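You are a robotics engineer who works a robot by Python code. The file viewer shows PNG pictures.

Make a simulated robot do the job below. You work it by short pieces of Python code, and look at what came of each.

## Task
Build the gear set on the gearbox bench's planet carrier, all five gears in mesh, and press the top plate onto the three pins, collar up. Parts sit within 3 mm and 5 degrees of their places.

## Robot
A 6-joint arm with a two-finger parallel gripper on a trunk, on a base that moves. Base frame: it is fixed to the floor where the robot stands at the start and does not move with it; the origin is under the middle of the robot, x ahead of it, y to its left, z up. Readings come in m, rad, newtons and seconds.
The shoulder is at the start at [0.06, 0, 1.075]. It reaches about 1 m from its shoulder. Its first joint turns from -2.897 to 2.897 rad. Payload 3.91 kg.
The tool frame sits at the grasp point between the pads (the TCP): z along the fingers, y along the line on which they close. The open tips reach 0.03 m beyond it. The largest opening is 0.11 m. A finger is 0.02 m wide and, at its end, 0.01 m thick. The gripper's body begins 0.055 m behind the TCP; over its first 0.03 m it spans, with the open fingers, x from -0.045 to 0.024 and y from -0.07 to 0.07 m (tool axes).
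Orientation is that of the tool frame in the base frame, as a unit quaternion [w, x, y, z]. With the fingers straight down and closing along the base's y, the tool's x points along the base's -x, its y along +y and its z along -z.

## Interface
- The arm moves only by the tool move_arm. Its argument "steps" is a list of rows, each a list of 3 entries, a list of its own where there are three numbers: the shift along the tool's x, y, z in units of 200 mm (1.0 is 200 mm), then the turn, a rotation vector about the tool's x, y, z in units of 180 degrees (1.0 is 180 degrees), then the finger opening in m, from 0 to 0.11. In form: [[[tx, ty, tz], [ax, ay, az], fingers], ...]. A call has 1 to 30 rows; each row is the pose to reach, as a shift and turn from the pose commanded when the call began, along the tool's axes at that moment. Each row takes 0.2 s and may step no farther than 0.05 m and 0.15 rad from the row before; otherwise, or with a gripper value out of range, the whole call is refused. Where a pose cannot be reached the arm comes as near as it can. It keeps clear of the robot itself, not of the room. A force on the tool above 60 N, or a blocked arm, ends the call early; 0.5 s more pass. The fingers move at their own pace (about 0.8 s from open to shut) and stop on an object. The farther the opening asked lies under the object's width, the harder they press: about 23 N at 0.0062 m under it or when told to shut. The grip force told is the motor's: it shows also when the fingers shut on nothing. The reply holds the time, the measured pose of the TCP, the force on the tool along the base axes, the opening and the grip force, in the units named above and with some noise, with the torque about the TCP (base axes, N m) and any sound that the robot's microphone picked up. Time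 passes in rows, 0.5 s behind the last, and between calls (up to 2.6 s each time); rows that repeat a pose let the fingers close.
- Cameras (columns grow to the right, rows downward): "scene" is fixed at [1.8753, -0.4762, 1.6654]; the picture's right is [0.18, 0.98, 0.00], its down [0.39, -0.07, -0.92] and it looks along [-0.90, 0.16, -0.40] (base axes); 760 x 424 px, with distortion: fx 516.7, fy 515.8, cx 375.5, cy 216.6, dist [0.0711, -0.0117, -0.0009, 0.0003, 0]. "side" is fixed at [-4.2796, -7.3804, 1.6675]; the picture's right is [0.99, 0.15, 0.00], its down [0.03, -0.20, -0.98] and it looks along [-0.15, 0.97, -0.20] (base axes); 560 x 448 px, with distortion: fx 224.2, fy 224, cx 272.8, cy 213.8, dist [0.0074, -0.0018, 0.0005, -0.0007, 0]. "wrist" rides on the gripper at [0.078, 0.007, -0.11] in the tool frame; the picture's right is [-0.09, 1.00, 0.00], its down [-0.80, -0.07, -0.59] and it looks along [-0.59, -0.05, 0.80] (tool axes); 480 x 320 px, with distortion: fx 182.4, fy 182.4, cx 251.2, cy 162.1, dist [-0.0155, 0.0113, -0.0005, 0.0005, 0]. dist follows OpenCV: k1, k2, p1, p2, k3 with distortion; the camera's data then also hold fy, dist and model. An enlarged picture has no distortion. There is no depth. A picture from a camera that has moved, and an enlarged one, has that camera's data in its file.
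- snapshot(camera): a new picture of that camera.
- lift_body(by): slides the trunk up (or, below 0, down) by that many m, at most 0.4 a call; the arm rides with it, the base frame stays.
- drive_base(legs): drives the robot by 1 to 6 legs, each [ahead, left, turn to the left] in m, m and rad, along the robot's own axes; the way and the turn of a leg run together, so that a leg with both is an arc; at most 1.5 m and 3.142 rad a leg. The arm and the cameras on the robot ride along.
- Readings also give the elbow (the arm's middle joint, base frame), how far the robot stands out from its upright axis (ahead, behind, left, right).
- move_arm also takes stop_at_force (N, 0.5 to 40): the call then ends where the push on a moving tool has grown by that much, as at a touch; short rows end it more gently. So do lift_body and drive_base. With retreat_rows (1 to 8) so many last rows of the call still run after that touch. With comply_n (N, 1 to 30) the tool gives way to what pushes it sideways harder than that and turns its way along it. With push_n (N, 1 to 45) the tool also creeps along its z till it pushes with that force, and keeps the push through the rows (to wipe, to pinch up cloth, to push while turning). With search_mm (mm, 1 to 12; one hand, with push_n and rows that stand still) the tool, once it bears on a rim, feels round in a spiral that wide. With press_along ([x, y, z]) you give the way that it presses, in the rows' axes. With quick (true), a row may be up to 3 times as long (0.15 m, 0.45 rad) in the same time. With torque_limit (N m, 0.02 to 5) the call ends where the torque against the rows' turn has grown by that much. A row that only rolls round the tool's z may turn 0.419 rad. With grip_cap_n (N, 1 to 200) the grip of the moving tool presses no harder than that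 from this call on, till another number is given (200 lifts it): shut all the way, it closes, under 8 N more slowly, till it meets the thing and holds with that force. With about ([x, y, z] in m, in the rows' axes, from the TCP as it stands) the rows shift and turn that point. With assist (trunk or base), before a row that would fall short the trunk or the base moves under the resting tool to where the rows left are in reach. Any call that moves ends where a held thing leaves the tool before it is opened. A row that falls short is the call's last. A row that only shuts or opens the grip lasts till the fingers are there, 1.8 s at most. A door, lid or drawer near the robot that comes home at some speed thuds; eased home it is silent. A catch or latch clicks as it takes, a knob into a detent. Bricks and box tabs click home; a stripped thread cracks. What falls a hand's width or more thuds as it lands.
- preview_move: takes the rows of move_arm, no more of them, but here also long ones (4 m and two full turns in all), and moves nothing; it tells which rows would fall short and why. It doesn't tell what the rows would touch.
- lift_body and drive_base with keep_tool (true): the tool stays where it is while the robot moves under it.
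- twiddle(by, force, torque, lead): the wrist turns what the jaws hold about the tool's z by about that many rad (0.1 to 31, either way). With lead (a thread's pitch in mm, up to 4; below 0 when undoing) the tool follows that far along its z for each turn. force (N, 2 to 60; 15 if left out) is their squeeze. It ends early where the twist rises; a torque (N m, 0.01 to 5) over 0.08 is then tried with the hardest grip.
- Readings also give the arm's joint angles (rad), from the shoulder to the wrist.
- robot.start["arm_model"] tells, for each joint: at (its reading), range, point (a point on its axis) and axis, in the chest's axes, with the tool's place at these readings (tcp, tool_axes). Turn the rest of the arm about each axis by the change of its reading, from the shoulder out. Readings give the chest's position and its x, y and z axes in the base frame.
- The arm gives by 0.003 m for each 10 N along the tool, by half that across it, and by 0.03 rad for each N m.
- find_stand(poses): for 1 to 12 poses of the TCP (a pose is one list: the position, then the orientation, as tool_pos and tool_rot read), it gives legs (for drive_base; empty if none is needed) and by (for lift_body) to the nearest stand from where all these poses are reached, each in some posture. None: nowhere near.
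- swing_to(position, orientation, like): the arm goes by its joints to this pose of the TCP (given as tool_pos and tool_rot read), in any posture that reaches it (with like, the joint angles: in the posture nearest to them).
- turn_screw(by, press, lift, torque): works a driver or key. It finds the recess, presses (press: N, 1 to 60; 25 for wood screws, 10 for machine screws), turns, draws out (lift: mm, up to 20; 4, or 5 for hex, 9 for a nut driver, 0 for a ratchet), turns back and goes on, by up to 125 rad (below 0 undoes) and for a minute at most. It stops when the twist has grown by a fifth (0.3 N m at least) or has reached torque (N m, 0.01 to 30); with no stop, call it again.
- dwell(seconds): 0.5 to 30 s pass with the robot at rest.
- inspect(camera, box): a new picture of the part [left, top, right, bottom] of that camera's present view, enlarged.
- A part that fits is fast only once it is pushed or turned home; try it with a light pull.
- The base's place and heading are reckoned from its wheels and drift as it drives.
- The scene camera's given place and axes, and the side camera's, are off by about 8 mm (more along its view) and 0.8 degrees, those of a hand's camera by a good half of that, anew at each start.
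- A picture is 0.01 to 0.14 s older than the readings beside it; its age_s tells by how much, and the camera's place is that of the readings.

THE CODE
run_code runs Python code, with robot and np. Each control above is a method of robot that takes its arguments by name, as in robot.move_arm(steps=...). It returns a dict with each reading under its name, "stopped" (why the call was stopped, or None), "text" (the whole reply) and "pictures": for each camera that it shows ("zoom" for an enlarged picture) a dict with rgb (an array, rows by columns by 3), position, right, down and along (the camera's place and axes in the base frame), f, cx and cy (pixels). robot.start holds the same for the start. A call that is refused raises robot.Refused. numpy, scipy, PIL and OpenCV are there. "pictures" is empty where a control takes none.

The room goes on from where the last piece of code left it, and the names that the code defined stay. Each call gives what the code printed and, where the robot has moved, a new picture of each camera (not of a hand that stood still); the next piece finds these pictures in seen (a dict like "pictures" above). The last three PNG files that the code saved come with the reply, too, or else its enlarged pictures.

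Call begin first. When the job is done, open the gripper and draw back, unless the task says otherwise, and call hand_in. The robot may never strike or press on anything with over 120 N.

Request:
begin()

```text
The code runs in /workdir/runs/start0.
time: 0.0
tool_pos: [0.1328, 0.3209, 1.2067]
tool_rot: [0.0, 0.0, 1.0, 0.0]
ft_force: [0.0, -0.2, -0.4]
torque: [0.01, 0.03, 0.04]
gripper_width: 0.1101
gripper_force: 0.1
joint angles: [-1.546, 0.049, 0.0, 1.649, 0.0, 1.442, 1.546]
elbow: [0.0594, -0.0297, 1.506]
trunk travel left (down, up): [-0.49, 0.05]
robot x, y, heading: [0.0022, -0.0029, 0.001]
stands out: [0.28, 0.28, 0.391, 0.28]
chest position: [-0.0003, 0.0003, 1.0757]
chest axes: [[1.0, 0.0, 0.0004], [0.0, 1.0, -0.0007], [-0.0004, 0.0007, 1.0]]
at 0 s; pictures: scene, wrist, side
```

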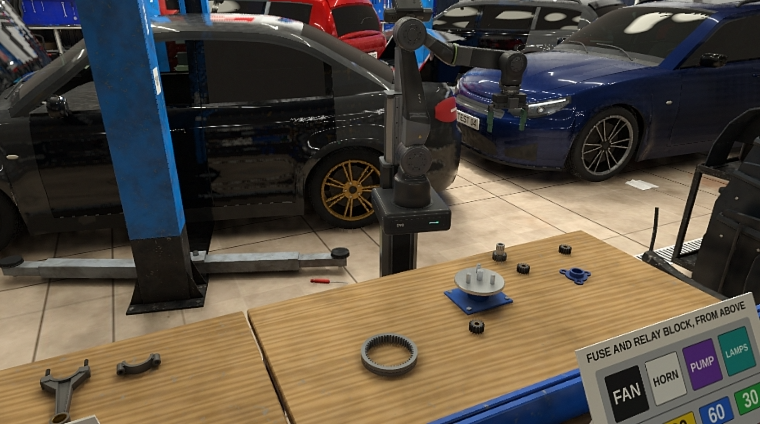

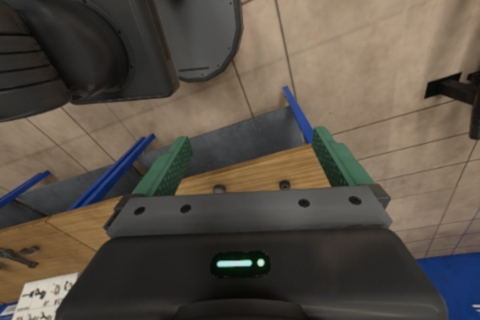

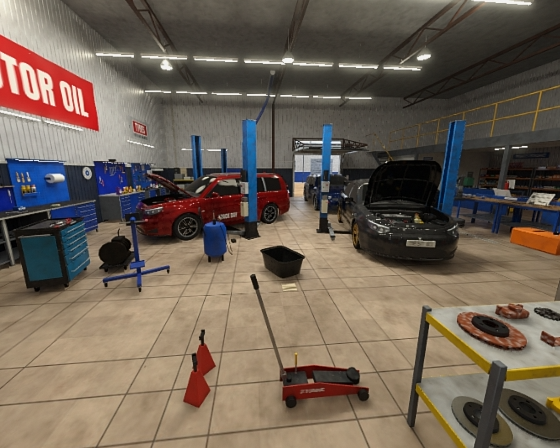

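```python
print(robot.start.keys())
print(robot.start['arm_model'])
from PIL import Image
import cv2
def save(p,name):
    Image.fromarray(p['rgb']).save(name)
r=robot.inspect(camera='scene',box=[430,230,610,345])
z=r['pictures']['zoom']; print({k:v for k,v in z.items() if k!='rgb'}, z['rgb'].shape)
z1=z
save(z,'a.png')
r=robot.inspect(camera='scene',box=[435,255,525,340])
z2=r['pictures']['zoom'];save(z2,'b.png')
r=robot.inspect(camera='scene',box=[345,315,435,385])
z3=r['pictures']['zoom'];save(z3,'c.png')
print({k:{a:b for a,b in v.items() if a!='rgb'} for k,v in robot.start['pictures'].items()})
```

```text
dict_keys(['stopped', 'text', 'time', 'tool_pos', 'tool_rot', 'ft_force', 'torque', 'gripper_width', 'gripper_force', 'joint angles', 'elbow', 'trunk travel left (down, up)', 'robot x, y, heading', 'stands out', 'chest position', 'chest axes', 'pictures', 'arm_model'])
{'at': [-1.54584, 0.04939, 0.0, 1.65003, 0.0, 1.44217, 1.54566], 'range': [[-2.86234, 2.86234], [-1.46608, 2.05949], [0.0, 0.0], [0.03491, 2.6529], [-2.86234, 2.86234], [-2.00713, 2.00713], [-3.00197, 3.00197]], 'point': [[0.0604, -0.0006, -0.1799], [0.0604, -0.0007, 0.0001], [0.0606, 0.0056, 0.1289], [0.0599, -0.0297, 0.432], [0.0626, 0.0782, 0.3677], [0.1337, 0.3193, 0.3365], [0.1337, 0.3193, 0.2665]], 'axis': [[-0.0004, 0.0007, -1.0], [-0.9997, 0.025, 0.0004], [0.0, 0.0, 0.0], [-0.9997, 0.025, 0.0004], [0.0247, 0.9915, -0.1276], [-0.9997, 0.025, 0.0004], [-0.0004, 0.0007, -1.0]], 'slides': [False, False, False, False, False, False, False], 'tcp': [0.1336, 0.3194, 0.1315], 'tool_axes': [[-1.0, -0.0001, 0.0004], [-0.0001, 1.0, 0.0007], [-0.0004, 0.0007, -1.0]]}
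{'position': array([ 1.8753, -0.4762,  1.6654]), 'right': array([0.1782, 0.984 , 0.    ]), 'down': array([ 0.3937, -0.0713, -0.9165]), 'along': array([-0.9018,  0.1633, -0.4001]), 'f': 1897.8, 'cx': -144.4, 'cy': -49.0, 'age_s': 0.032} (422, 760, 3)
{'scene': {'position': array([ 1.8753, -0.4762,  1.6654]), 'right': array([0.1782, 0.984 , 0.    ]), 'down': array([ 0.3937, -0.0713, -0.9165]), 'along': array([-0.9018,  0.1633, -0.4001]), 'f': 516.7, 'cx': 375.5, 'cy': 216.6, 'fy': 515.8, 'dist': array([ 0.0711, -0.0117, -0.0009,  0.0003,  0.    ]), 'model': 'radial', 'age_s': 0.032}, 'wrist': {'position': array([0.0552, 0.3286, 1.3169]), 'right': array([0.0876, 0.9961, 0.0012]), 'down': array([ 0.801 , -0.0711,  0.5944]), 'along': array([ 0.5921, -0.0511, -0.8042]), 'f': 182.4, 'cx': 251.2, 'cy': 162.1, 'fy': 182.4, 'dist': array([-0.0155,  0.0113, -0.0005,  0.0005,  0.    ]), 'model': 'radial', 'age_s': 0.036}, 'side': {'position': array([-4.2796, -7.3804,  1.6675]), 'right': array([0.9882, 0.1533, 0.    ]), 'down': array([ 0.0305, -0.1966, -0.98  ]), 'along': array([-0.1502,  0.9684, -0.1989]), 'f': 224.2, 'cx': 272.8, 'cy': 213.8, 'fy': 224.0, 'dist': array([ 0.0074, -0.0018,  0.0005, -0.0007,  0.    ]), 'model': 'radial', 'age_s': 0.045}}
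at 0 s; pictures: a.png, b.png, c.png
```

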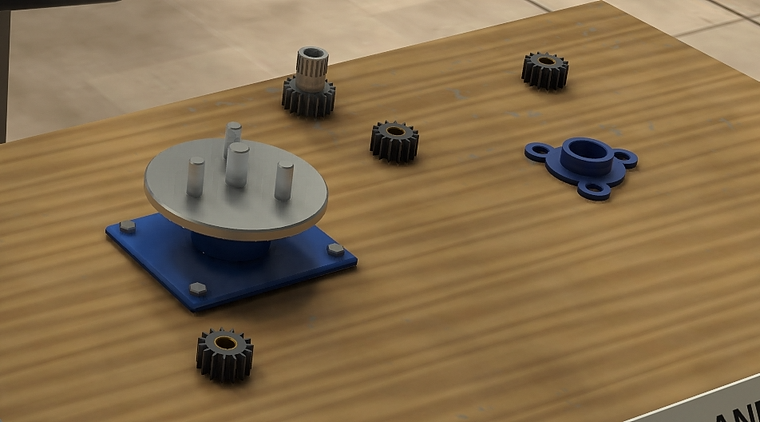

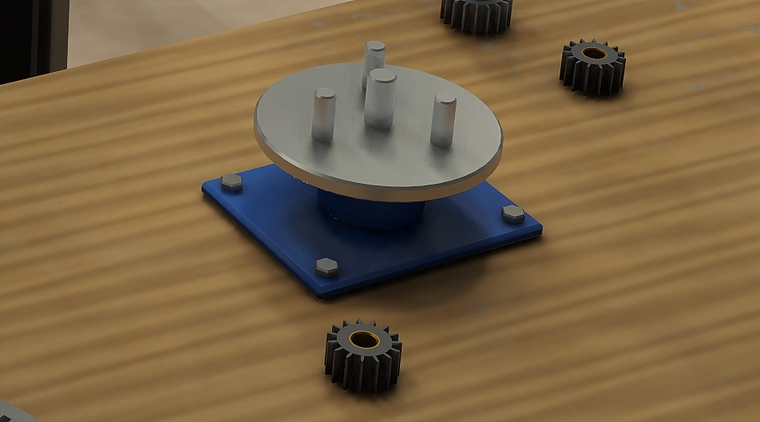

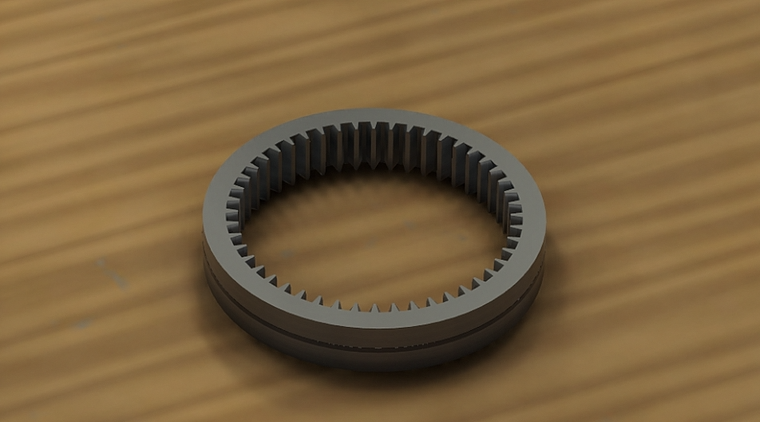

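```python
from scipy.spatial.transform import Rotation as Rot
def q2R(q): return Rot.from_quat([q[1],q[2],q[3],q[0]]).as_matrix()
def R2q(R):
    q=Rot.from_matrix(R).as_quat(); return [q[3],q[0],q[1],q[2]]
def ray(p,u,v):
    f=p['f']; fy=p.get('fy',f)
    if 'dist' in p and p['dist'] is not None:
        K=np.array([[f,0,p['cx']],[0,fy,p['cy']],[0,0,1.]])
        x,y=cv2.undistortPoints(np.array([[[u,v]]],float),K,np.array(p['dist'],float))[0,0]
    else: x=(u-p['cx'])/f; y=(v-p['cy'])/fy
    d=np.array(p['along'])+x*np.array(p['right'])+y*np.array(p['down'])
    return np.array(p['position']),d/np.linalg.norm(d)
def onz(p,u,v,z):
    o,d=ray(p,u,v); return o+d*(z-o[2])/d[2]
def tri(rs):
    A=np.zeros((3,3));b=np.zeros(3)
    for o,d in rs:
        M=np.eye(3)-np.outer(d,d);A+=M;b+=M@o
    x=np.linalg.solve(A,b)
    return x,[np.linalg.norm(np.cross(x-o,d)) for o,d in rs]
def proj(p,X):
    X=np.atleast_2d(X)-np.array(p['position'])
    x=X@np.array(p['right']);y=X@np.array(p['down']);z=X@np.array(p['along'])
    x=x/z;y=y/z
    if 'dist' in p and p['dist'] is not None:
        k1,k2,p1,p2,k3=p['dist'];r2=x*x+y*y;s=1+k1*r2+k2*r2*r2+k3*r2**3
        x,y=x*s+2*p1*x*y+p2*(r2+2*x*x),y*s+p1*(r2+2*y*y)+2*p2*x*y
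    return np.c_[p['cx']+p['f']*x,p['cy']+p.get('fy',p['f'])*y]
np.set_printoptions(precision=4,suppress=True,linewidth=150)
r=robot.inspect(camera='scene',box=[485,237,545,280]);z4=r['pictures']['zoom'];save(z4,'a.png')
r=robot.inspect(camera='scene',box=[545,240,605,290]);z5=r['pictures']['zoom'];save(z5,'b.png')
r=robot.inspect(camera='wrist',box=[190,160,310,210]);z6=r['pictures']['zoom'];save(z6,'c.png')
S=robot.start['pictures']
print(tri([ray(S['scene'],565,249),ray(S['wrist'],285,185)]))
print(tri([ray(S['scene'],500,250),ray(S['wrist'],219,188)]))
```

```text
(array([0.4818, 0.4061, 0.8804]), [np.float64(0.0030785350828720737), np.float64(0.0030785350828719223)])
(array([0.4661, 0.1892, 0.8893]), [np.float64(0.0017064802913702266), np.float64(0.001706480291370325)])
at 0 s; pictures: a.png, b.png, c.png
```

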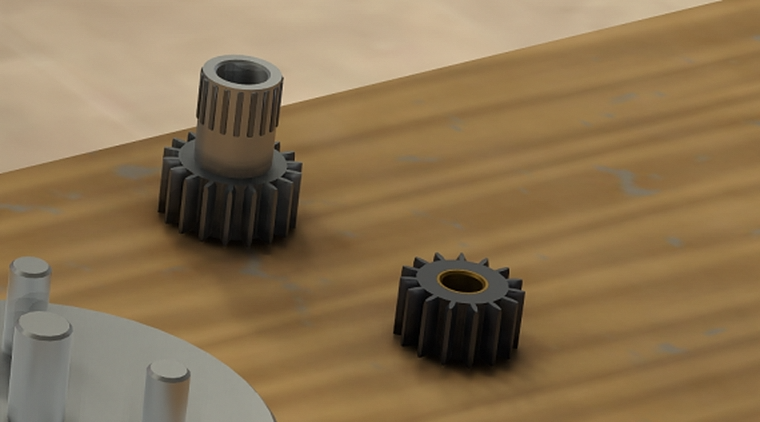

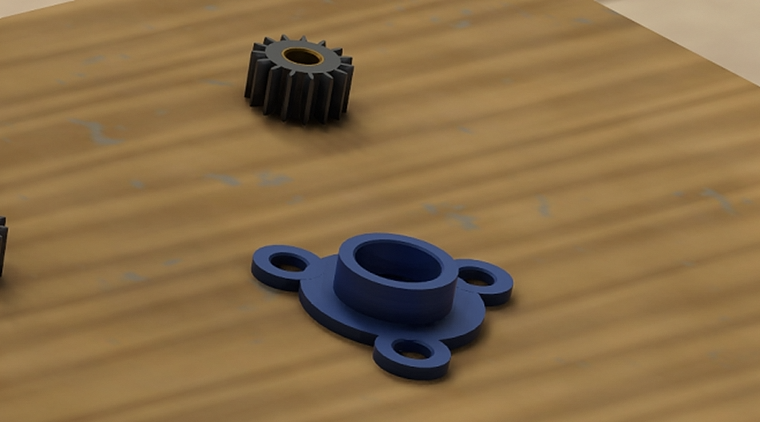

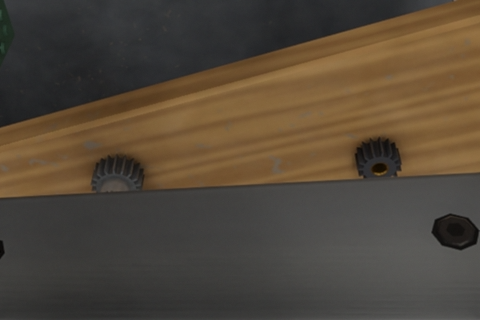

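```python
for n,(u,v,zz) in dict(ring=(389,351,0.885),pA=(477,323,.885),pB=(523,266,.885),pC=(565,247,.885),sun=(500,245,.915),plate=(576,271,.885),car=(479,282,.92)).items():
    print(n,onz(S['scene'],u,v,zz))
print(onz(z3,203,218,.885),onz(z3,546,218,.885), np.linalg.norm(onz(z3,203,218,.885)-onz(z3,546,218,.885)))
print(np.linalg.norm(onz(z3,227,215,.885)-onz(z3,523,215,.885)))
print(np.linalg.norm(onz(z2,254,120,.92)-onz(z2,503,135,.92)))
print(np.linalg.norm(onz(z2,324,345,.885)-onz(z2,403,345,.885)))
state=dict(p=np.array(robot.start['tool_pos']),R=q2R(robot.start['tool_rot']),g=0.11)
def Rdown(yaw=0):
    return Rot.from_euler('z',yaw,degrees=True).as_matrix()@np.diag([-1.,1,-1])
def mkrows(wps,step=0.04,astep=0.12):
    p0,R0=state['p'],state['R']
    rows=[];poses=[];pp,Rp=p0,R0
    for w in wps:
        p,R,g=w[:3]
        p=np.array(p,float)
        rv=Rot.from_matrix(Rp.T@R).as_rotvec()
        n=max(1,int(np.ceil(np.linalg.norm(p-pp)/step-1e-6)),int(np.ceil(np.linalg.norm(rv)/astep-1e-6)))
        if len(w)>3: n=max(n,w[3])
        for i in range(1,n+1):
            pi=pp+(p-pp)*i/n; Ri=Rp@Rot.from_rotvec(rv*i/n).as_matrix()
            rows.append([list(map(float,R0.T@(pi-p0)/0.2)),list(map(float,Rot.from_matrix(R0.T@Ri).as_rotvec()/np.pi)),float(g)])
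            poses.append((pi,Ri,g))
        pp,Rp=p,R
    return rows,poses
rows,poses=mkrows([([0.45,0.25,1.15],Rdown(),0.11),([0.5,0.15,1.08],Rdown(),0.11)])
print(robot.preview_move(steps=rows)['text'])
```

```text
ring [ 0.9028 -0.2678  0.885 ]
pA [ 0.8322 -0.0239  0.885 ]
pB [0.5724 0.2213 0.885 ]
pC [0.4751 0.4123 0.885 ]
sun [0.48   0.1827 0.915 ]
plate [0.6283 0.3634 0.885 ]
car [0.6956 0.0304 0.92  ]
[ 0.8912 -0.3333  0.885 ] [ 0.915  -0.2019  0.885 ] 0.13355011400815356
0.11540855920222272
0.13873823899276577
0.04062122143544838
every row is in reach
at 0 s; pictures: scene, wrist, side
```

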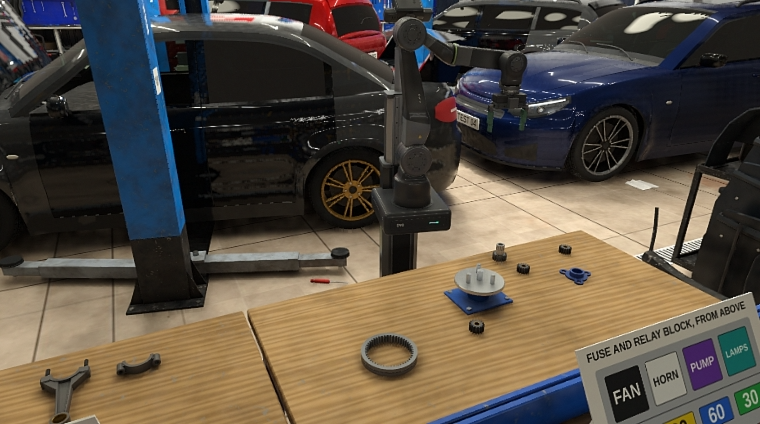

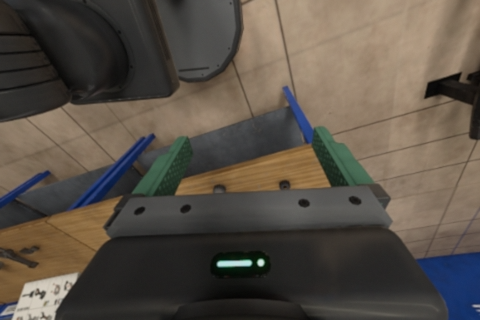

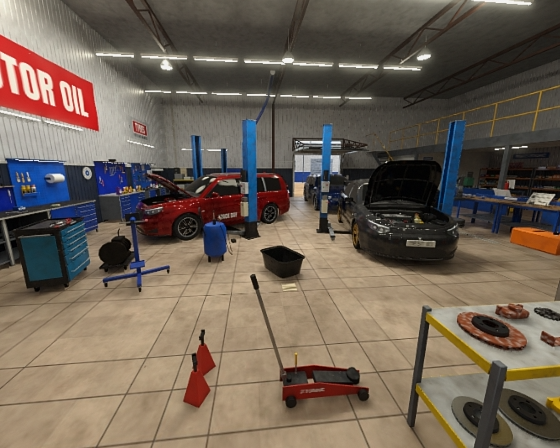

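```python
last={}
def rd(r,show=True):
    last['r']=r
    if show:
        R=q2R(r['tool_rot'])
        print('t',r['time'],'p',np.array(r['tool_pos']),'yaw %.1f'%yaw_of(R),'tilt',np.degrees(R[:2,2]).round(2),'F',r['ft_force'],'T',r['torque'],'w',r['gripper_width'],'gf',r['gripper_force'],'STOP' if r['stopped'] else '',r['stopped'] or '')
        for k in r:
            if 'sound' in k: print(k,r[k])
def yaw_of(R): return np.degrees(np.arctan2(-R[1,0],-R[0,0]))
def go(wps,step=0.04,astep=0.12,show=True,**kw):
    while True:
        rows,poses=mkrows(wps,step,astep)
        if len(rows)<=30: break
        r=robot.move_arm(steps=rows[:30],**kw)
        if r['stopped']:
            rd(r);sync(r);return r
        # continue with remaining poses
        state['p'],state['R'],state['g']=poses[29]
        wps=poses[30:]
    r=robot.move_arm(steps=rows,**kw)
    rd(r,show or bool(r['stopped']))
    state['g']=poses[-1][2]
    if r['stopped'] or 'push_n' in kw or 'comply_n' in kw: sync(r)
    else: state['p'],state['R']=poses[-1][:2]
    return r
def sync(r=None):
    r=r or last['r']
    state['p']=np.array(r['tool_pos']);state['R']=q2R(r['tool_rot'])
r=go([([0.45,0.25,1.15],Rdown(),0.11),([0.55,0.2,1.06],Rdown(),0.11)])
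print(r['text'])
print(r['pictures'].keys())
```

```text
t 3.8 p [0.5472 0.1973 1.061 ] yaw -0.0 tilt [ 0.   -0.11] F [0.1, 0.4, 0.6] T [0.01, 0.02, 0.01] w 0.1101 gf 0.1  
time: 3.8
tool_pos: [0.5472, 0.1973, 1.061]
tool_rot: [0.0, 0.0, 1.0, -0.001]
ft_force: [0.1, 0.4, 0.6]
torque: [0.01, 0.02, 0.01]
gripper_width: 0.1101
gripper_force: 0.1
joint angles: [-0.508, 0.621, 0.0, 1.354, -0.002, 1.166, 0.508]
elbow: [0.2395, 0.1035, 1.4534]
joints allow a turn about the tool's z of: [2.443, -3.491]
trunk travel left (down, up): [-0.49, 0.05]
robot x, y, heading: [0.0022, -0.0029, 0.001]
stands out: [0.596, 0.28, 0.307, 0.28]
chest position: [0.0016, 0.0002, 1.0752]
chest axes: [[1.0, 0.0, -0.001], [0.0, 1.0, -0.0007], [0.001, 0.0007, 1.0]]
dict_keys([])
at 4 s; pictures: scene, wrist, side
```

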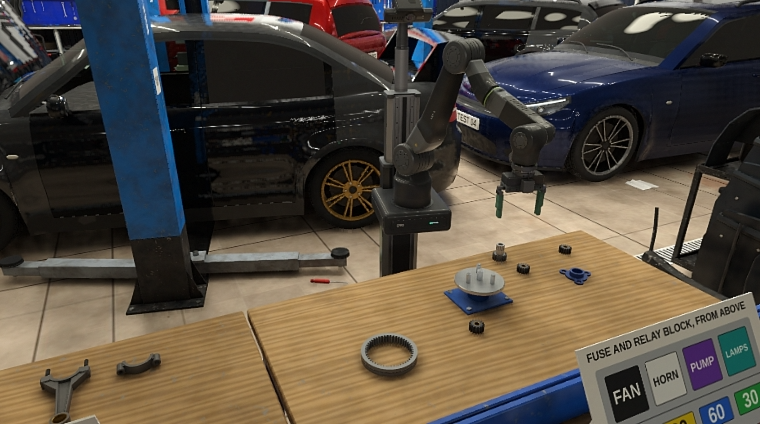

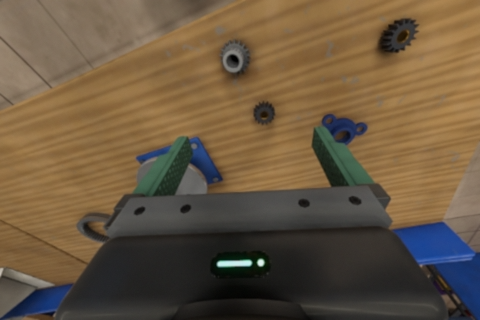

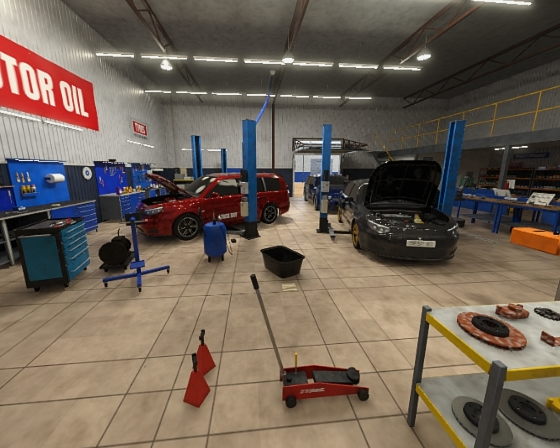

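```python
for u,v in [(247,311),(578,231),(410,272),(290,420),(720,298)]: print(onz(S['scene'],u,v,0.865))
W=seen['wrist']
for u,v in [(0,109),(238,0),(120,58)]: print('w',onz(W,u,v,0.865))
for i in range(4):
    r=robot.snapshot(camera='wrist'); p=r['pictures']['wrist']
    print(r.get('tool_pos'),r.get('tool_rot'),p['position'],p['along'],p['right'])
print(r['text'])
for i in range(3):
    r=robot.dwell(seconds=0.5); print(r['tool_pos'],r['tool_rot'],r['joint angles'],r['ft_force'],r['robot x, y, heading'])
pts=[(0.90,-0.27),(0.83,-0.02),(0.57,0.22),(0.475,0.41),(0.48,0.18),(0.63,0.36),(0.70,0.03)]
r=robot.find_stand(poses=[[x,y,0.9]+[0,0,1,0] for x,y in pts]);print(r['text'])
```

```text
[ 0.641  -0.6074  0.865 ]
[0.3296 0.5448 0.865 ]
[ 0.5142 -0.1209  0.865 ]
[ 1.0539 -0.5032  0.865 ]
[0.8013 0.692  0.865 ]
w [ 0.5447 -0.2305  0.865 ]
w [0.4394 0.1904 0.865 ]
w [0.4873 0.0092 0.865 ]
None None [0.469  0.2043 1.1706] [ 0.5919 -0.0518 -0.8043] [0.0883 0.9961 0.0009]
None None [0.469  0.2043 1.1706] [ 0.5919 -0.0518 -0.8043] [0.0883 0.9961 0.0009]
None None [0.469  0.2043 1.1706] [ 0.5919 -0.0518 -0.8043] [0.0883 0.9961 0.0009]
None None [0.469  0.2043 1.1706] [ 0.5919 -0.0518 -0.8043] [0.0883 0.9961 0.0009]
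taken
[0.5472, 0.1973, 1.0608] [0.0, 0.0, 1.0, -0.001] [-0.508, 0.621, 0.0, 1.354, 0.0, 1.166, 0.508] [-0.3, 0.5, -0.7] [0.0022, -0.0029, 0.001]
[0.5472, 0.1974, 1.0608] [0.0, 0.0, 1.0, -0.001] [-0.508, 0.621, 0.0, 1.354, 0.0, 1.166, 0.508] [-0.8, -0.4, -1.2] [0.0022, -0.0029, 0.001]
[0.5472, 0.1974, 1.0608] [0.0, 0.0, 1.0, -0.001] [-0.508, 0.621, 0.0, 1.354, 0.0, 1.166, 0.508] [-0.6, 0.7, -0.2] [0.0022, -0.0029, 0.001]
legs: [[0.225, -0.15, 0.0]]
by: 0.0
at 5 s; pictures: scene, wrist, side
```

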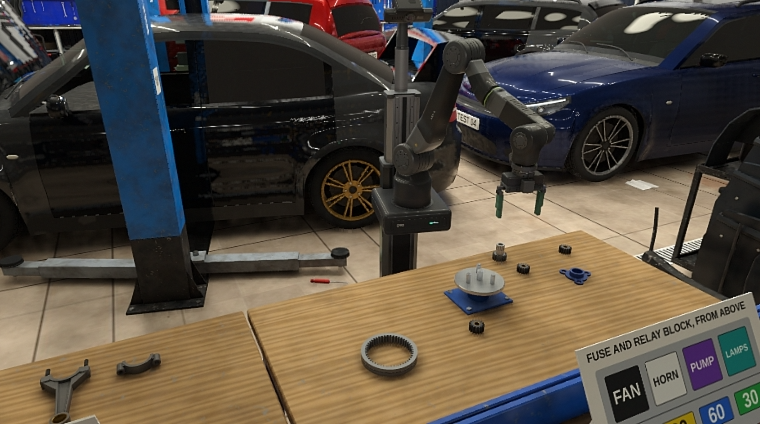

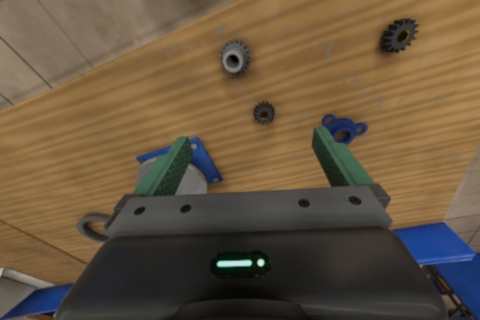

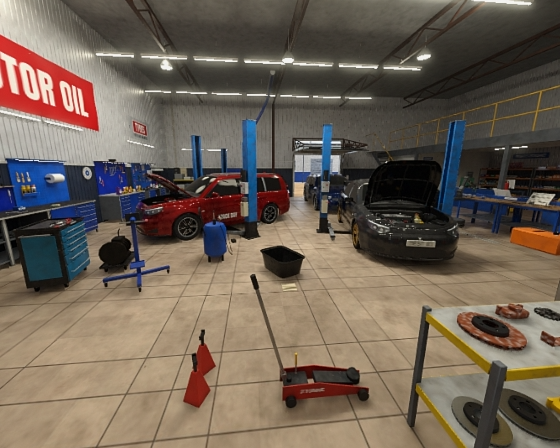

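```python
r=robot.drive_base(legs=[[0,0,0.244],[0,-0.17,0],[0.125,0,0]]);print(r['text']);sync(r)
```

```text
time: 8.8
tool_pos: [0.6485, 0.1883, 1.0612]
tool_rot: [-0.001, -0.121, 0.993, -0.001]
ft_force: [0.4, -0.5, -0.4]
torque: [-0.03, 0.01, -0.02]
gripper_width: 0.1101
gripper_force: 0.2
joint angles: [-0.508, 0.623, 0.0, 1.353, 0.0, 1.168, 0.51]
elbow: [0.3745, 0.0256, 1.4551]
trunk travel left (down, up): [-0.49, 0.05]
robot x, y, heading: [0.1605, -0.138, 0.243]
stands out: [0.598, 0.28, 0.308, 0.28]
chest position: [0.163, -0.1336, 1.0751]
chest axes: [[0.9711, 0.2388, -0.0014], [-0.2388, 0.9711, -0.0008], [0.0011, 0.0011, 1.0]]
at 9 s; pictures: scene, wrist, side
```

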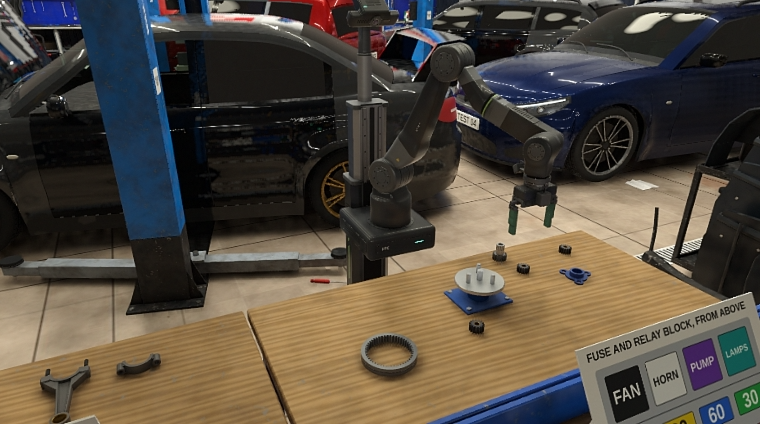

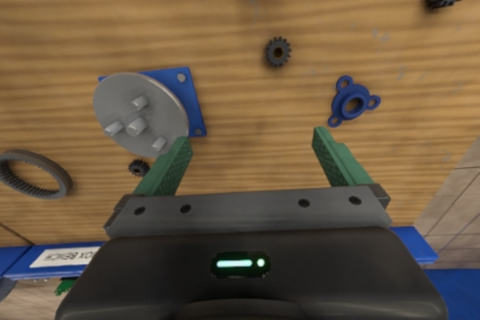

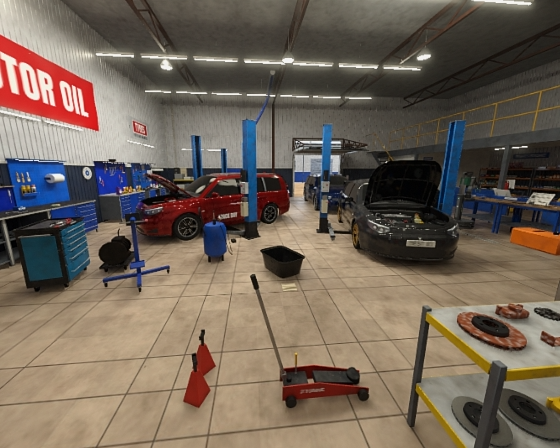

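```python
W=seen['wrist']
print('car',onz(W,134,128,0.95),'pB',onz(W,278,52,.885),'plate',onz(W,353,104,.885),'pA',onz(W,138,168,.885))
def zoom_at(X,half,cam='wrist',pic=None):
    """enlarged picture round world point X with half size half (m)"""
    p=pic or robot.snapshot(camera=cam)['pictures'][cam]
    X=np.array(X,float)
    c=proj(p,[X+[half*np.cos(a),half*np.sin(a),0] for a in np.linspace(0,6.28,24)])
    H,Wd=p['rgb'].shape[:2]
    l,t=c.min(0);rr,b=c.max(0)
    box=[int(max(0,l)),int(max(0,t)),int(min(Wd,rr+1)),int(min(H,b+1))]
    z=robot.inspect(camera=cam,box=box)['pictures']['zoom']
    z['tool']=(np.array(last['r']['tool_pos']),q2R(last['r']['tool_rot']))
    return z
r=go([([0.715,0.03,1.02],Rdown(14),0.11)])
z=zoom_at([0.695,0.03,0.93],0.075);save(z,'a.png');print({k:v for k,v in z.items() if k!='rgb'},z['rgb'].shape)
```

```text
car [0.7009 0.0383 0.95  ] pB [0.592  0.2161 0.885 ] plate [0.643  0.3501 0.885 ] pA [ 0.8294 -0.0143  0.885 ]
t 10.2 p [0.7138 0.0292 1.0185] yaw 13.9 tilt [-0.14  0.21] F [0.7, 0.1, 0.2] T [-0.02, -0.03, -0.02] w 0.1101 gf 0.1  
{'position': array([0.6364, 0.0189, 1.1301]), 'right': array([-0.1523,  0.9883,  0.0016]), 'down': array([0.7949, 0.1215, 0.5944]), 'along': array([ 0.5874,  0.0918, -0.8041]), 'f': 387.5, 'cx': 236.3, 'cy': 337.1, 'age_s': 0.03, 'tool': (array([0.7138, 0.0292, 1.0185]), array([[-0.9707, -0.2401, -0.0025],
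       [-0.2401,  0.9707,  0.0037],
       [ 0.0015,  0.0042, -1.    ]]))} (320, 480, 3)
at 10 s; pictures: scene, wrist, side, a.png
```

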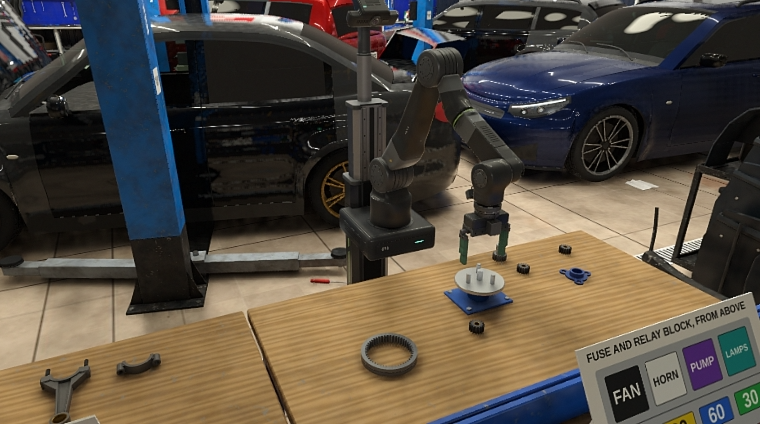

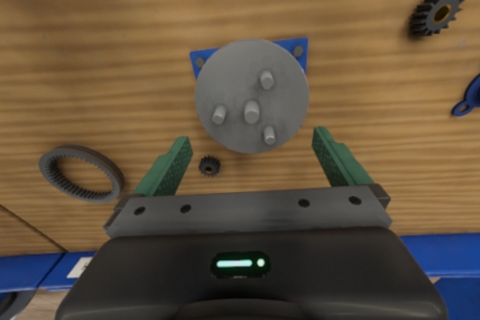

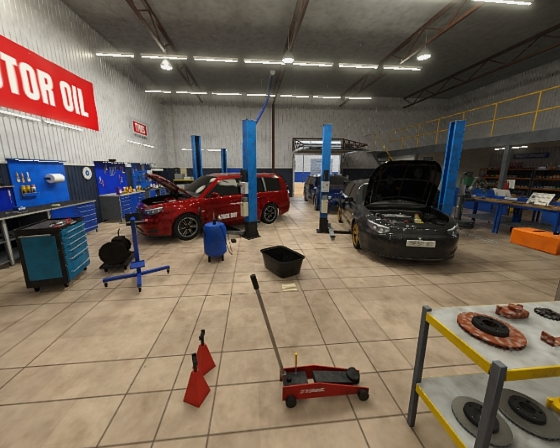

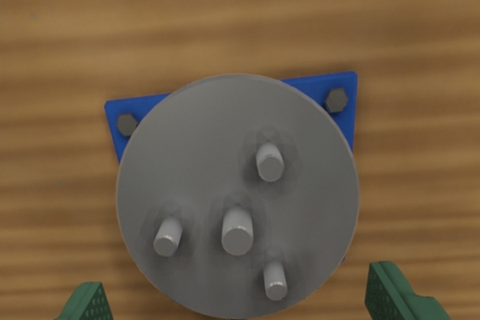

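```python
import time
def hires(box,k=5,cam='wrist'):
    """stitched pinhole picture of box; returns picture dict"""
    base=robot.snapshot(camera=cam)['pictures'][cam]
    H,Wd=base['rgb'].shape[:2]
    l,t,r_,b=[max(0,box[0]),max(0,box[1]),min(Wd,box[2]),min(H,box[3])]
    tw,th=Wd/k,H/k
    nx=max(1,int(np.ceil((r_-l-tw)/(tw*0.88)))+1);ny=max(1,int(np.ceil((b-t-th)/(th*0.88)))+1)
    xs=np.linspace(l,max(l,r_-tw),nx) if nx>1 else [min(max(0,(l+r_-tw)/2),Wd-tw)]
    ys=np.linspace(t,max(t,b-th),ny) if ny>1 else [min(max(0,(t+b-th)/2),H-th)]
    tiles=[]
    for y in ys:
        for x in xs:
            tiles.append(robot.inspect(camera=cam,box=[int(x),int(y),int(x+tw),int(y+th)])['pictures']['zoom'])
    F=base['f']*k
    x0=min(-z['cx']/z['f'] for z in tiles);x1=max((z['rgb'].shape[1]-1-z['cx'])/z['f'] for z in tiles)
    y0=min(-z['cy']/z['f'] for z in tiles);y1=max((z['rgb'].shape[0]-1-z['cy'])/z['f'] for z in tiles)
    w=int((x1-x0)*F)+1;h=int((y1-y0)*F)+1;cx=-x0*F;cy=-y0*F
    acc=np.zeros((h,w,3),np.float32);ws=np.zeros((h,w),np.float32)
    for z in tiles:
        s=F/z['f'];M=np.array([[s,0,cx-s*z['cx']],[0,s,cy-s*z['cy']]])
        hh,ww=z['rgb'].shape[:2]
        wt=np.minimum.outer(np.minimum(np.arange(hh),np.arange(hh)[::-1]),np.minimum(np.arange(ww),np.arange(ww)[::-1])).astype(np.float32)
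        wt=np.clip(wt,0,20)
        a=cv2.warpAffine(z['rgb'].astype(np.float32),M,(w,h),flags=cv2.INTER_LINEAR,borderMode=cv2.BORDER_REPLICATE);wa=cv2.warpAffine(wt,M,(w,h))
        acc+=a*wa[...,None];ws+=wa
    out=dict(rgb=np.clip(acc/np.maximum(ws,1e-6)[...,None],0,255).astype(np.uint8),f=F,cx=cx,cy=cy,cam=cam)
    for kk in ['position','right','down','along']: out[kk]=np.array(tiles[0][kk])
    out['tool']=(np.array(last['r']['tool_pos']),q2R(last['r']['tool_rot']))
    return out
def hires_at(X,half,k=5,cam='wrist',dz=0.02):
    p=robot.snapshot(camera=cam)['pictures'][cam]
    X=np.array(X,float)
    c=proj(p,[X+[half*np.cos(a),half*np.sin(a),d] for a in np.linspace(0,6.28,24) for d in (-dz,dz)])
    l,t=c.min(0);rr,b=c.max(0)
    return hires([l,t,rr,b],k,cam)
def goto(p,yaw=None,g=None,R=None,fix=2,tol=0.0003,show=True,**kw):
    if R is None: R=Rdown(yaw) if yaw is not None else state['R']
    g=state['g'] if g is None else g
    p=np.array(p,float)
    r=go([(p,R,g)],show=False,**kw)
    for i in range(fix):
        if r['stopped']: break
        sync(r)
        if np.linalg.norm(state['p']-p)<tol and np.linalg.norm(Rot.from_matrix(state['R'].T@R).as_rotvec())<0.003: break
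        r=go([(p,R,g)],show=False)
    sync(r)
    rd(r,show)
    return r
t0=time.time()
C0=np.array([0.70,0.036,0.935])
cal=[]
robot.dwell(seconds=0.5)
h=hires_at(C0,0.075);print(time.time()-t0,h['rgb'].shape);save(h,'a.png')
```

```text
7.149709463119507 (788, 789, 3)
at 11 s; pictures: scene, wrist, side, a.png
```

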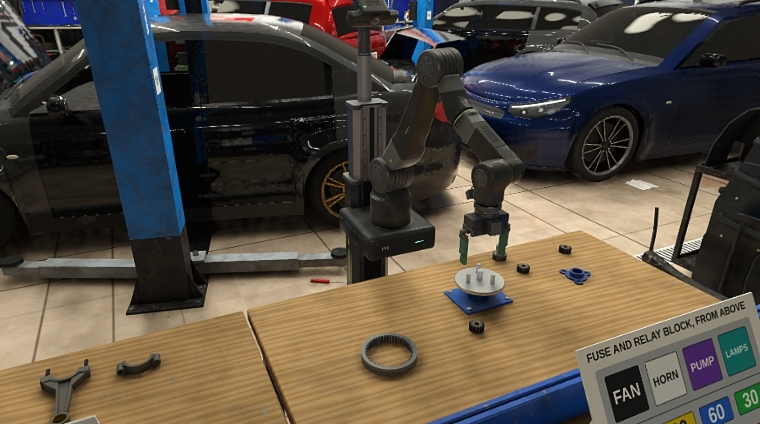

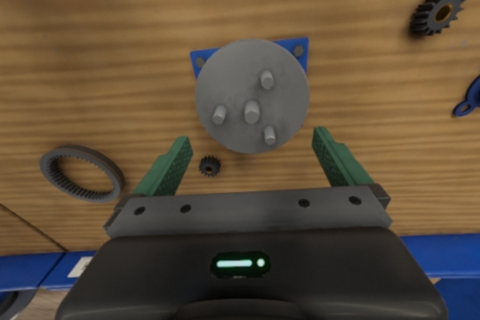

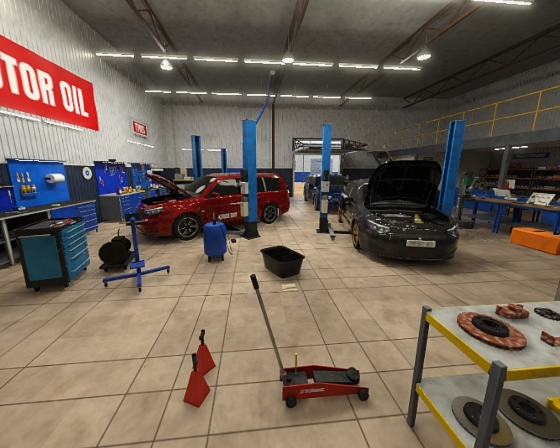

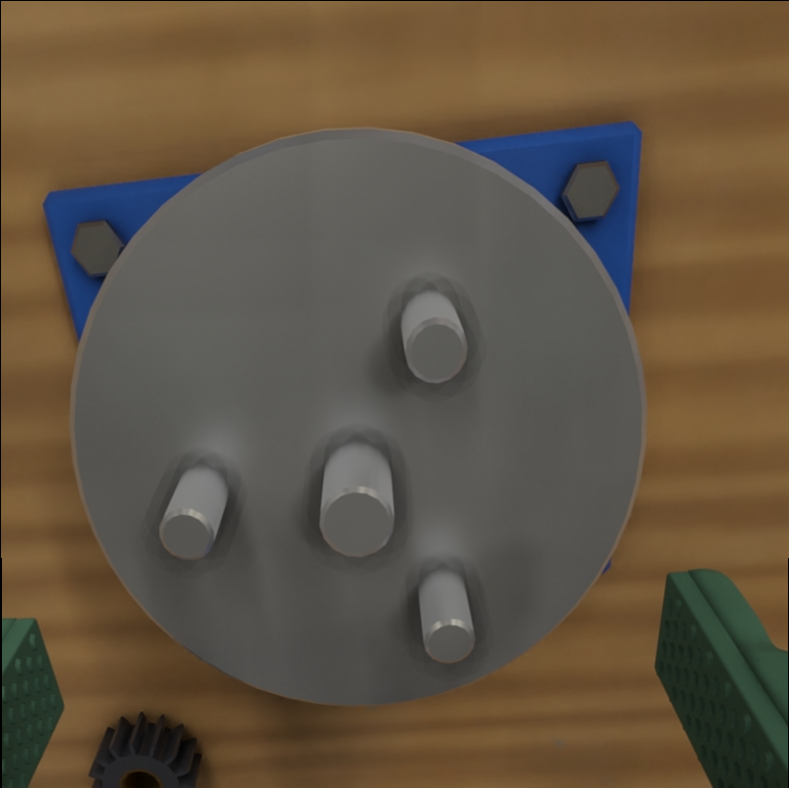

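```python
PB=np.array([0.592,0.216,0.885])
def tdir(yaw): return np.array([np.cos(np.radians(yaw)),np.sin(np.radians(yaw)),0])
def ldir(yaw): return np.array([-np.sin(np.radians(yaw)),np.cos(np.radians(yaw)),0])
calB=[]
goto([0.62,0.2,1.02],14)
for yaw,dz,fw,lf in [(14,0.06,0.0,0),(14,0.06,0.05,0),(14,0.13,0.0,0.0),(14,0.08,0.03,0.06),(14,0.08,0.03,-0.06),(74,0.07,0.02,0),(134,0.07,0.02,0),(-46,0.07,0.02,0),(-106,0.07,0.02,0)]:
    r=goto(PB+[0,0,dz]+fw*tdir(yaw)+lf*ldir(yaw),yaw,fix=0)
    rd(robot.dwell(seconds=0.5),False)
    calB.append(hires_at(PB,0.022,k=6,dz=0.005))
print([c['rgb'].shape for c in calB])
def ortho(p,X,half,res=0.0001,z=None):
    X=np.array(X,float);n=int(2*half/res)
    # picture up = +x, picture left = +y
    ii=(np.arange(n)-(n-1)/2)*res
    G=np.stack([X[0]-ii[:,None]+0*ii[None,:],X[1]-ii[None,:]+0*ii[:,None],np.full((n,n),X[2])],-1).reshape(-1,3)
    uv=proj(p,G).reshape(n,n,2).astype(np.float32)
    return cv2.remap(p['rgb'],uv[...,0],uv[...,1],cv2.INTER_CUBIC)
def grid(ims,nc):
    while len(ims)%nc: ims=ims+[np.zeros_like(ims[0])]
    return np.vstack([np.hstack(ims[i:i+nc]) for i in range(0,len(ims),nc)])
def sv(im,name): Image.fromarray(im).save(name)
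sv(grid([ortho(c,PB,0.03,0.00018) for c in calB],3),'a.png')
```

```text
t 13.3 p [0.6197 0.199  1.0209] yaw 13.8 tilt [-0.01  0.11] F [-0.4, 0.0, 0.3] T [-0.03, 0.02, -0.01] w 0.1101 gf 0.1  
t 14.4 p [0.5956 0.217  0.9465] yaw 14.1 tilt [ 0.01 -0.11] F [-0.2, -0.5, -0.1] T [0.01, 0.05, -0.01] w 0.1101 gf 0.1  
t 15.8 p [0.6392 0.227  0.9427] yaw 14.1 tilt [-0.11 -0.01] F [0.3, 0.4, 0.1] T [-0.01, 0.01, 0.0] w 0.1101 gf 0.1  
t 17.4 p [0.5916 0.2151 1.0154] yaw 14.1 tilt [0. 0.] F [0.4, -0.2, -0.5] T [0.01, -0.01, -0.01] w 0.1101 gf 0.0  
t 18.9 p [0.6087 0.2828 0.9647] yaw 13.6 tilt [-0.23 -0.03] F [0.3, 0.0, -0.1] T [0.04, -0.01, -0.03] w 0.1101 gf 0.1  
t 20.5 p [0.6307 0.1636 0.9667] yaw 14.0 tilt [0.21 0.14] F [0.1, 0.1, 0.0] T [0.01, -0.01, 0.0] w 0.1101 gf 0.1  
t 23.3 p [0.599  0.2362 0.9544] yaw 74.2 tilt [ 0.14 -0.18] F [0.5, -0.5, 0.2] T [0.03, 0.02, -0.01] w 0.1101 gf 0.0  
t 26.0 p [0.5786 0.2289 0.9543] yaw 133.9 tilt [-0.11  0.04] F [0.2, -0.1, 1.1] T [0.04, 0.02, -0.01] w 0.1101 gf 0.0  
t 32.2 p [0.6086 0.2018 0.9558] yaw -46.2 tilt [0.04 0.11] F [0.2, 0.3, -0.1] T [-0.01, 0.01, 0.01] w 0.1101 gf 0.1  
t 35.0 p [0.5844 0.1964 0.9554] yaw -105.9 tilt [ 0.07 -0.09] F [0.1, 0.4, -0.4] T [-0.02, 0.0, -0.01] w 0.1101 gf 0.0  
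[(320, 481, 3), (363, 489, 3), (320, 481, 3), (322, 483, 3), (321, 481, 3), (320, 481, 3), (320, 481, 3), (325, 488, 3), (320, 481, 3)]
at 35 s; pictures: scene, wrist, side, a.png
```

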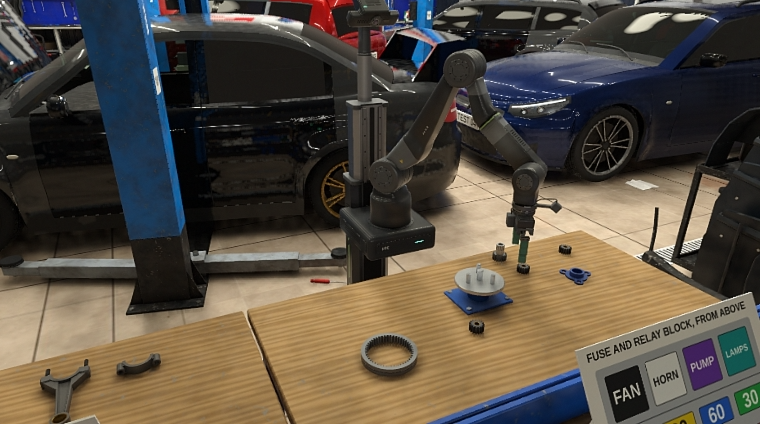

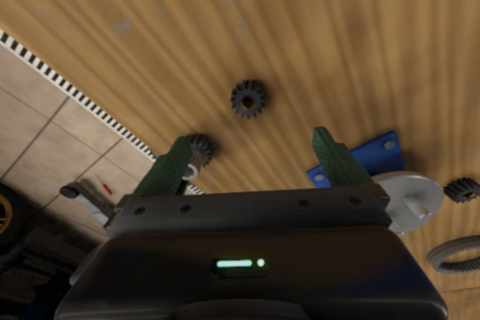

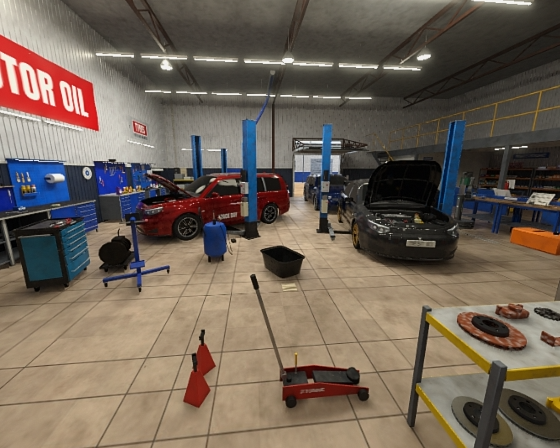

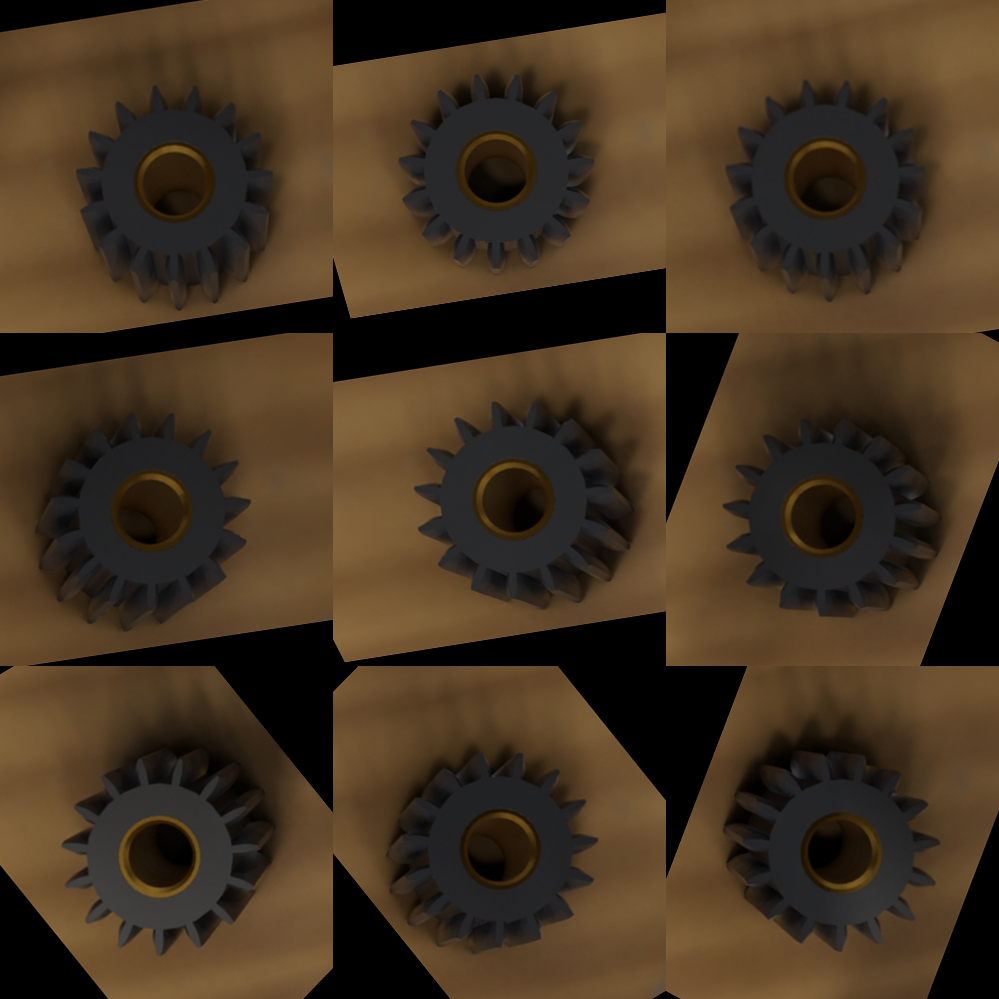

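```python
from scipy.optimize import least_squares
from scipy.ndimage import map_coordinates, gaussian_filter, gaussian_filter1d
def sample(p,X,ch):
    uv=proj(p,X.reshape(-1,3))
    return map_coordinates(ch,[uv[:,1],uv[:,0]],order=1).reshape(X.shape[:-1])
def fitc(P):
    c=P.mean(0)
    f=lambda x:np.hypot(P[:,0]-x[0],P[:,1]-x[1])-x[2]
    s=least_squares(f,[c[0],c[1],np.linalg.norm(P[:,:2]-c[:2],axis=1).mean()],loss='soft_l1',f_scale=0.00005,x_scale=0.001)
    return s.x,f(s.x)
def circ_edge(p,c,r0,w,ch,sign,angs=None,it=3,sig=0.00012):
    c=np.array(c,float);angs=np.linspace(0,2*np.pi,90,endpoint=False) if angs is None else angs
    for i in range(it):
        rs=np.arange(r0-w,r0+w,0.00003)
        X=c+np.stack([np.cos(angs)[:,None]*rs,np.sin(angs)[:,None]*rs,np.zeros((len(angs),len(rs)))],-1)
        v=gaussian_filter1d(sample(p,X,ch),sig/0.00003,axis=1,order=1,mode='nearest')
        v=np.abs(v) if sign==0 else v*sign
        j=v.argmax(1);P=X[np.arange(len(angs)),j]
        x,res=fitc(P);c[:2]=x[:2];r0=x[2];w=max(0.0005,w*0.5)
    ok=np.abs(res)<max(0.00012,2.5*np.median(np.abs(res)))
    return c,r0,P[ok],res
def brass(p):
    a=gaussian_filter(p['rgb'].astype(float),(0.8,0.8,0));return (a[...,0]-a[...,2])/(a[...,0]+a[...,2]+10)
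guess=[(174,182),(496-333,171),(826-666,179),(152,510-333),(514-333,500-333),(822-666,516-333),(159,856-666),(500-333,850-666),(841-666,852-666)]
obs=[]
for c,(u,v) in zip(calB,guess):
    c0=PB+[-(v-166)*0.00018,-(u-166)*0.00018,0]
    cc,r0,P,res=circ_edge(c,c0,0.0073,0.001,brass(c),-1)
    print(cc,r0,len(P),res.std())
    obs.append((c,proj(c,P)))
def corr(p,d):
    q=dict(p);Rc=np.c_[p['right'],p['down'],p['along']]
    U,_,Vt=np.linalg.svd(Rc);Rc=U@Vt
    q['position']=np.array(p['position'])+Rc@d[:3]
    Rn=Rc@Rot.from_rotvec(d[3:6]).as_matrix();q['right'],q['down'],q['along']=Rn.T
    return q
def onzv(p,uv,z):
    d=np.array(p['along'])+((uv[:,0]-p['cx'])/p['f'])[:,None]*p['right']+((uv[:,1]-p['cy'])/p['f'])[:,None]*p['down']
    return p['position']+d*((z-p['position'][2])/d[:,2])[:,None]
def resid(x):
    out=[]
    for c,uv in obs:
        P=onzv(corr(c,x[:6]),uv,x[8]);out.append((np.hypot(P[:,0]-x[6],P[:,1]-x[7])-x[9])/0.0001/np.sqrt(len(uv)/4))
    out.append(x[:3]/0.004);out.append(x[3:6]/0.008)
    return np.concatenate(out)
s=least_squares(resid,np.r_[np.zeros(6),PB,0.007],x_scale=0.001);print(s.x,s.cost)
dW=s.x[:6]
for c,uv in obs:
    P=onzv(corr(c,dW),uv,s.x[8]);x,_=fitc(P);print(((x-s.x[[6,7,9]])*1000).round(2))
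print(np.sqrt(np.diag(np.linalg.inv(s.jac.T@s.jac))))
```

```text
[0.5892 0.2146 0.885 ] 0.007173071317951425 90 2.6463489256156182e-05
[0.5912 0.2165 0.885 ] 0.007206942914345211 90 1.913430409584843e-05
[0.5898 0.2173 0.885 ] 0.007281823684262179 90 2.2704192560839342e-05
[0.5899 0.2187 0.885 ] 0.007321032424730371 90 3.118497208332534e-05
[0.592  0.2135 0.885 ] 0.007280223103763464 90 2.165692341505416e-05
[0.5889 0.2179 0.885 ] 0.007313103825934748 90 2.5448578866399694e-05
[0.5877 0.2172 0.885 ] 0.00745056553003208 90 1.59625810510999e-05
[0.589  0.2159 0.885 ] 0.007134446522760459 90 2.0867534753294585e-05
[0.5883 0.2143 0.885 ] 0.007258871876526828 90 3.179010298199984e-05
[ 0.0026  0.0063 -0.0157  0.0015 -0.0083 -0.0127  0.5884  0.216   0.8922  0.0076] 496.5721094897381
[ 0.06 -1.08 -0.09]
[-0.03  0.27 -0.04]
[-0.21  0.53 -0.09]
[ 0.47 -0.59  0.07]
[ 0.35 -0.54 -0.06]
[-0.43  0.62  0.03]
[-0.17  0.06  0.18]
[-0.52  1.02 -0.14]
[ 0.47 -0.28 -0.02]
[0.0002 0.0022 0.0029 0.0011 0.001  0.0008 0.     0.     0.0036 0.    ]
at 35 s; pictures: none, as the robot has not moved
```

```python
goto(PB+[0,0,0.10],-106,fix=0)
goto(PB+[0,0,0.10],14,fix=0)
PB=np.array([0.589,0.216,0.885])
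def findbush(c,c0,r=0.0073):
    # coarse search then fit
    ch=brass(c);best=None
    an=np.linspace(0,2*np.pi,40,endpoint=False);U=np.c_[np.cos(an),np.sin(an),0*an]
    gx=np.arange(-0.006,0.0061,0.0003)
    D=np.stack(np.meshgrid(gx,gx,[0.],indexing='ij'),-1).reshape(-1,1,3)+np.array(c0)
    sc=(sample(c,D+U*(r-0.0006),ch)-sample(c,D+U*(r+0.0008),ch)).mean(1)-2*np.abs(sample(c,D+U*(r+0.003),ch)).mean(1)
    return circ_edge(c,D[sc.argmax(),0],r,0.001,ch,-1)
T=PB+[0,0,0.075]+0.02*tdir(14)
test=[]
for nm,d in [('+l',ldir(14)),('-l',-ldir(14)),('+f',tdir(14)),('-f',-tdir(14)),('+z',np.array([0,0,1.])),('-z',np.array([0,0,-1.])),('+l',ldir(14)),('-l',-ldir(14))]:
    goto(T-0.015*d,14,fix=0,show=False);goto(T,14,fix=0,show=False)
    r=robot.dwell(seconds=0.5);rd(r,False)
    c=hires_at(PB,0.012,k=6,dz=0.003)
    cc,r0,P,res=findbush(c,PB)
    test.append((nm,c,proj(c,P),r['joint angles']))
    print(nm,np.array(r['tool_pos'])-T,'bush',round(1000*(cc-PB)@tdir(14),2),round(1000*(cc-PB)@ldir(14),2),round(r0*1000,3),r['joint angles'],c['along'])
```

```text
t 36.1 p [0.5913 0.2177 0.9843] yaw -105.7 tilt [ 0.14 -0.18] F [-0.4, 0.1, -0.5] T [-0.04, -0.03, 0.01] w 0.1101 gf 0.0  
t 40.0 p [0.5921 0.2146 0.9835] yaw 14.0 tilt [0. 0.] F [-0.2, -0.2, -0.1] T [0.02, 0.01, 0.02] w 0.1101 gf 0.1  
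+l [ 0.0014 -0.0001  0.0017] bush 1.12 -0.1 7.213 [-0.609, 0.747, 0.0, 1.477, -0.007, 0.92, 0.613] [ 0.5887  0.0877 -0.8035]
-l [0.0011 0.0006 0.0002] bush 2.57 -0.37 7.223 [-0.607, 0.747, 0.0, 1.478, -0.002, 0.913, 0.607] [ 0.5892  0.0921 -0.8027]
+f [-0.0018  0.0008 -0.002 ] bush 0.81 -0.32 7.216 [-0.611, 0.749, 0.0, 1.484, -0.002, 0.908, 0.602] [ 0.5881  0.0976 -0.8029]
-f [-0.001  -0.0005 -0.0003] bush 2.06 0.27 7.243 [-0.609, 0.745, 0.0, 1.484, -0.002, 0.911, 0.609] [ 0.5894  0.0896 -0.8028]
+z [-0.0021  0.001   0.0024] bush 0.64 0.16 7.211 [-0.609, 0.742, 0.0, 1.482, 0.003, 0.913, 0.606] [ 0.589   0.0934 -0.8027]
-z [-0.0018  0.0005 -0.0003] bush 0.15 0.33 7.212 [-0.613, 0.745, 0.0, 1.487, -0.007, 0.904, 0.616] [ 0.5938  0.0913 -0.7994]
+l [-0.0014  0.0004 -0.001 ] bush 1.44 0.14 7.192 [-0.607, 0.75, 0.0, 1.477, 0.002, 0.913, 0.606] [ 0.5859  0.0926 -0.8051]
-l [-0.0002  0.0011  0.0014] bush -0.35 -0.17 7.233 [-0.606, 0.745, 0.0, 1.478, 0.007, 0.913, 0.6] [ 0.5863  0.0963 -0.8043]
at 54 s; pictures: scene, wrist, side, 124_zoom.png, 130_zoom.png, 136_zoom.png
```

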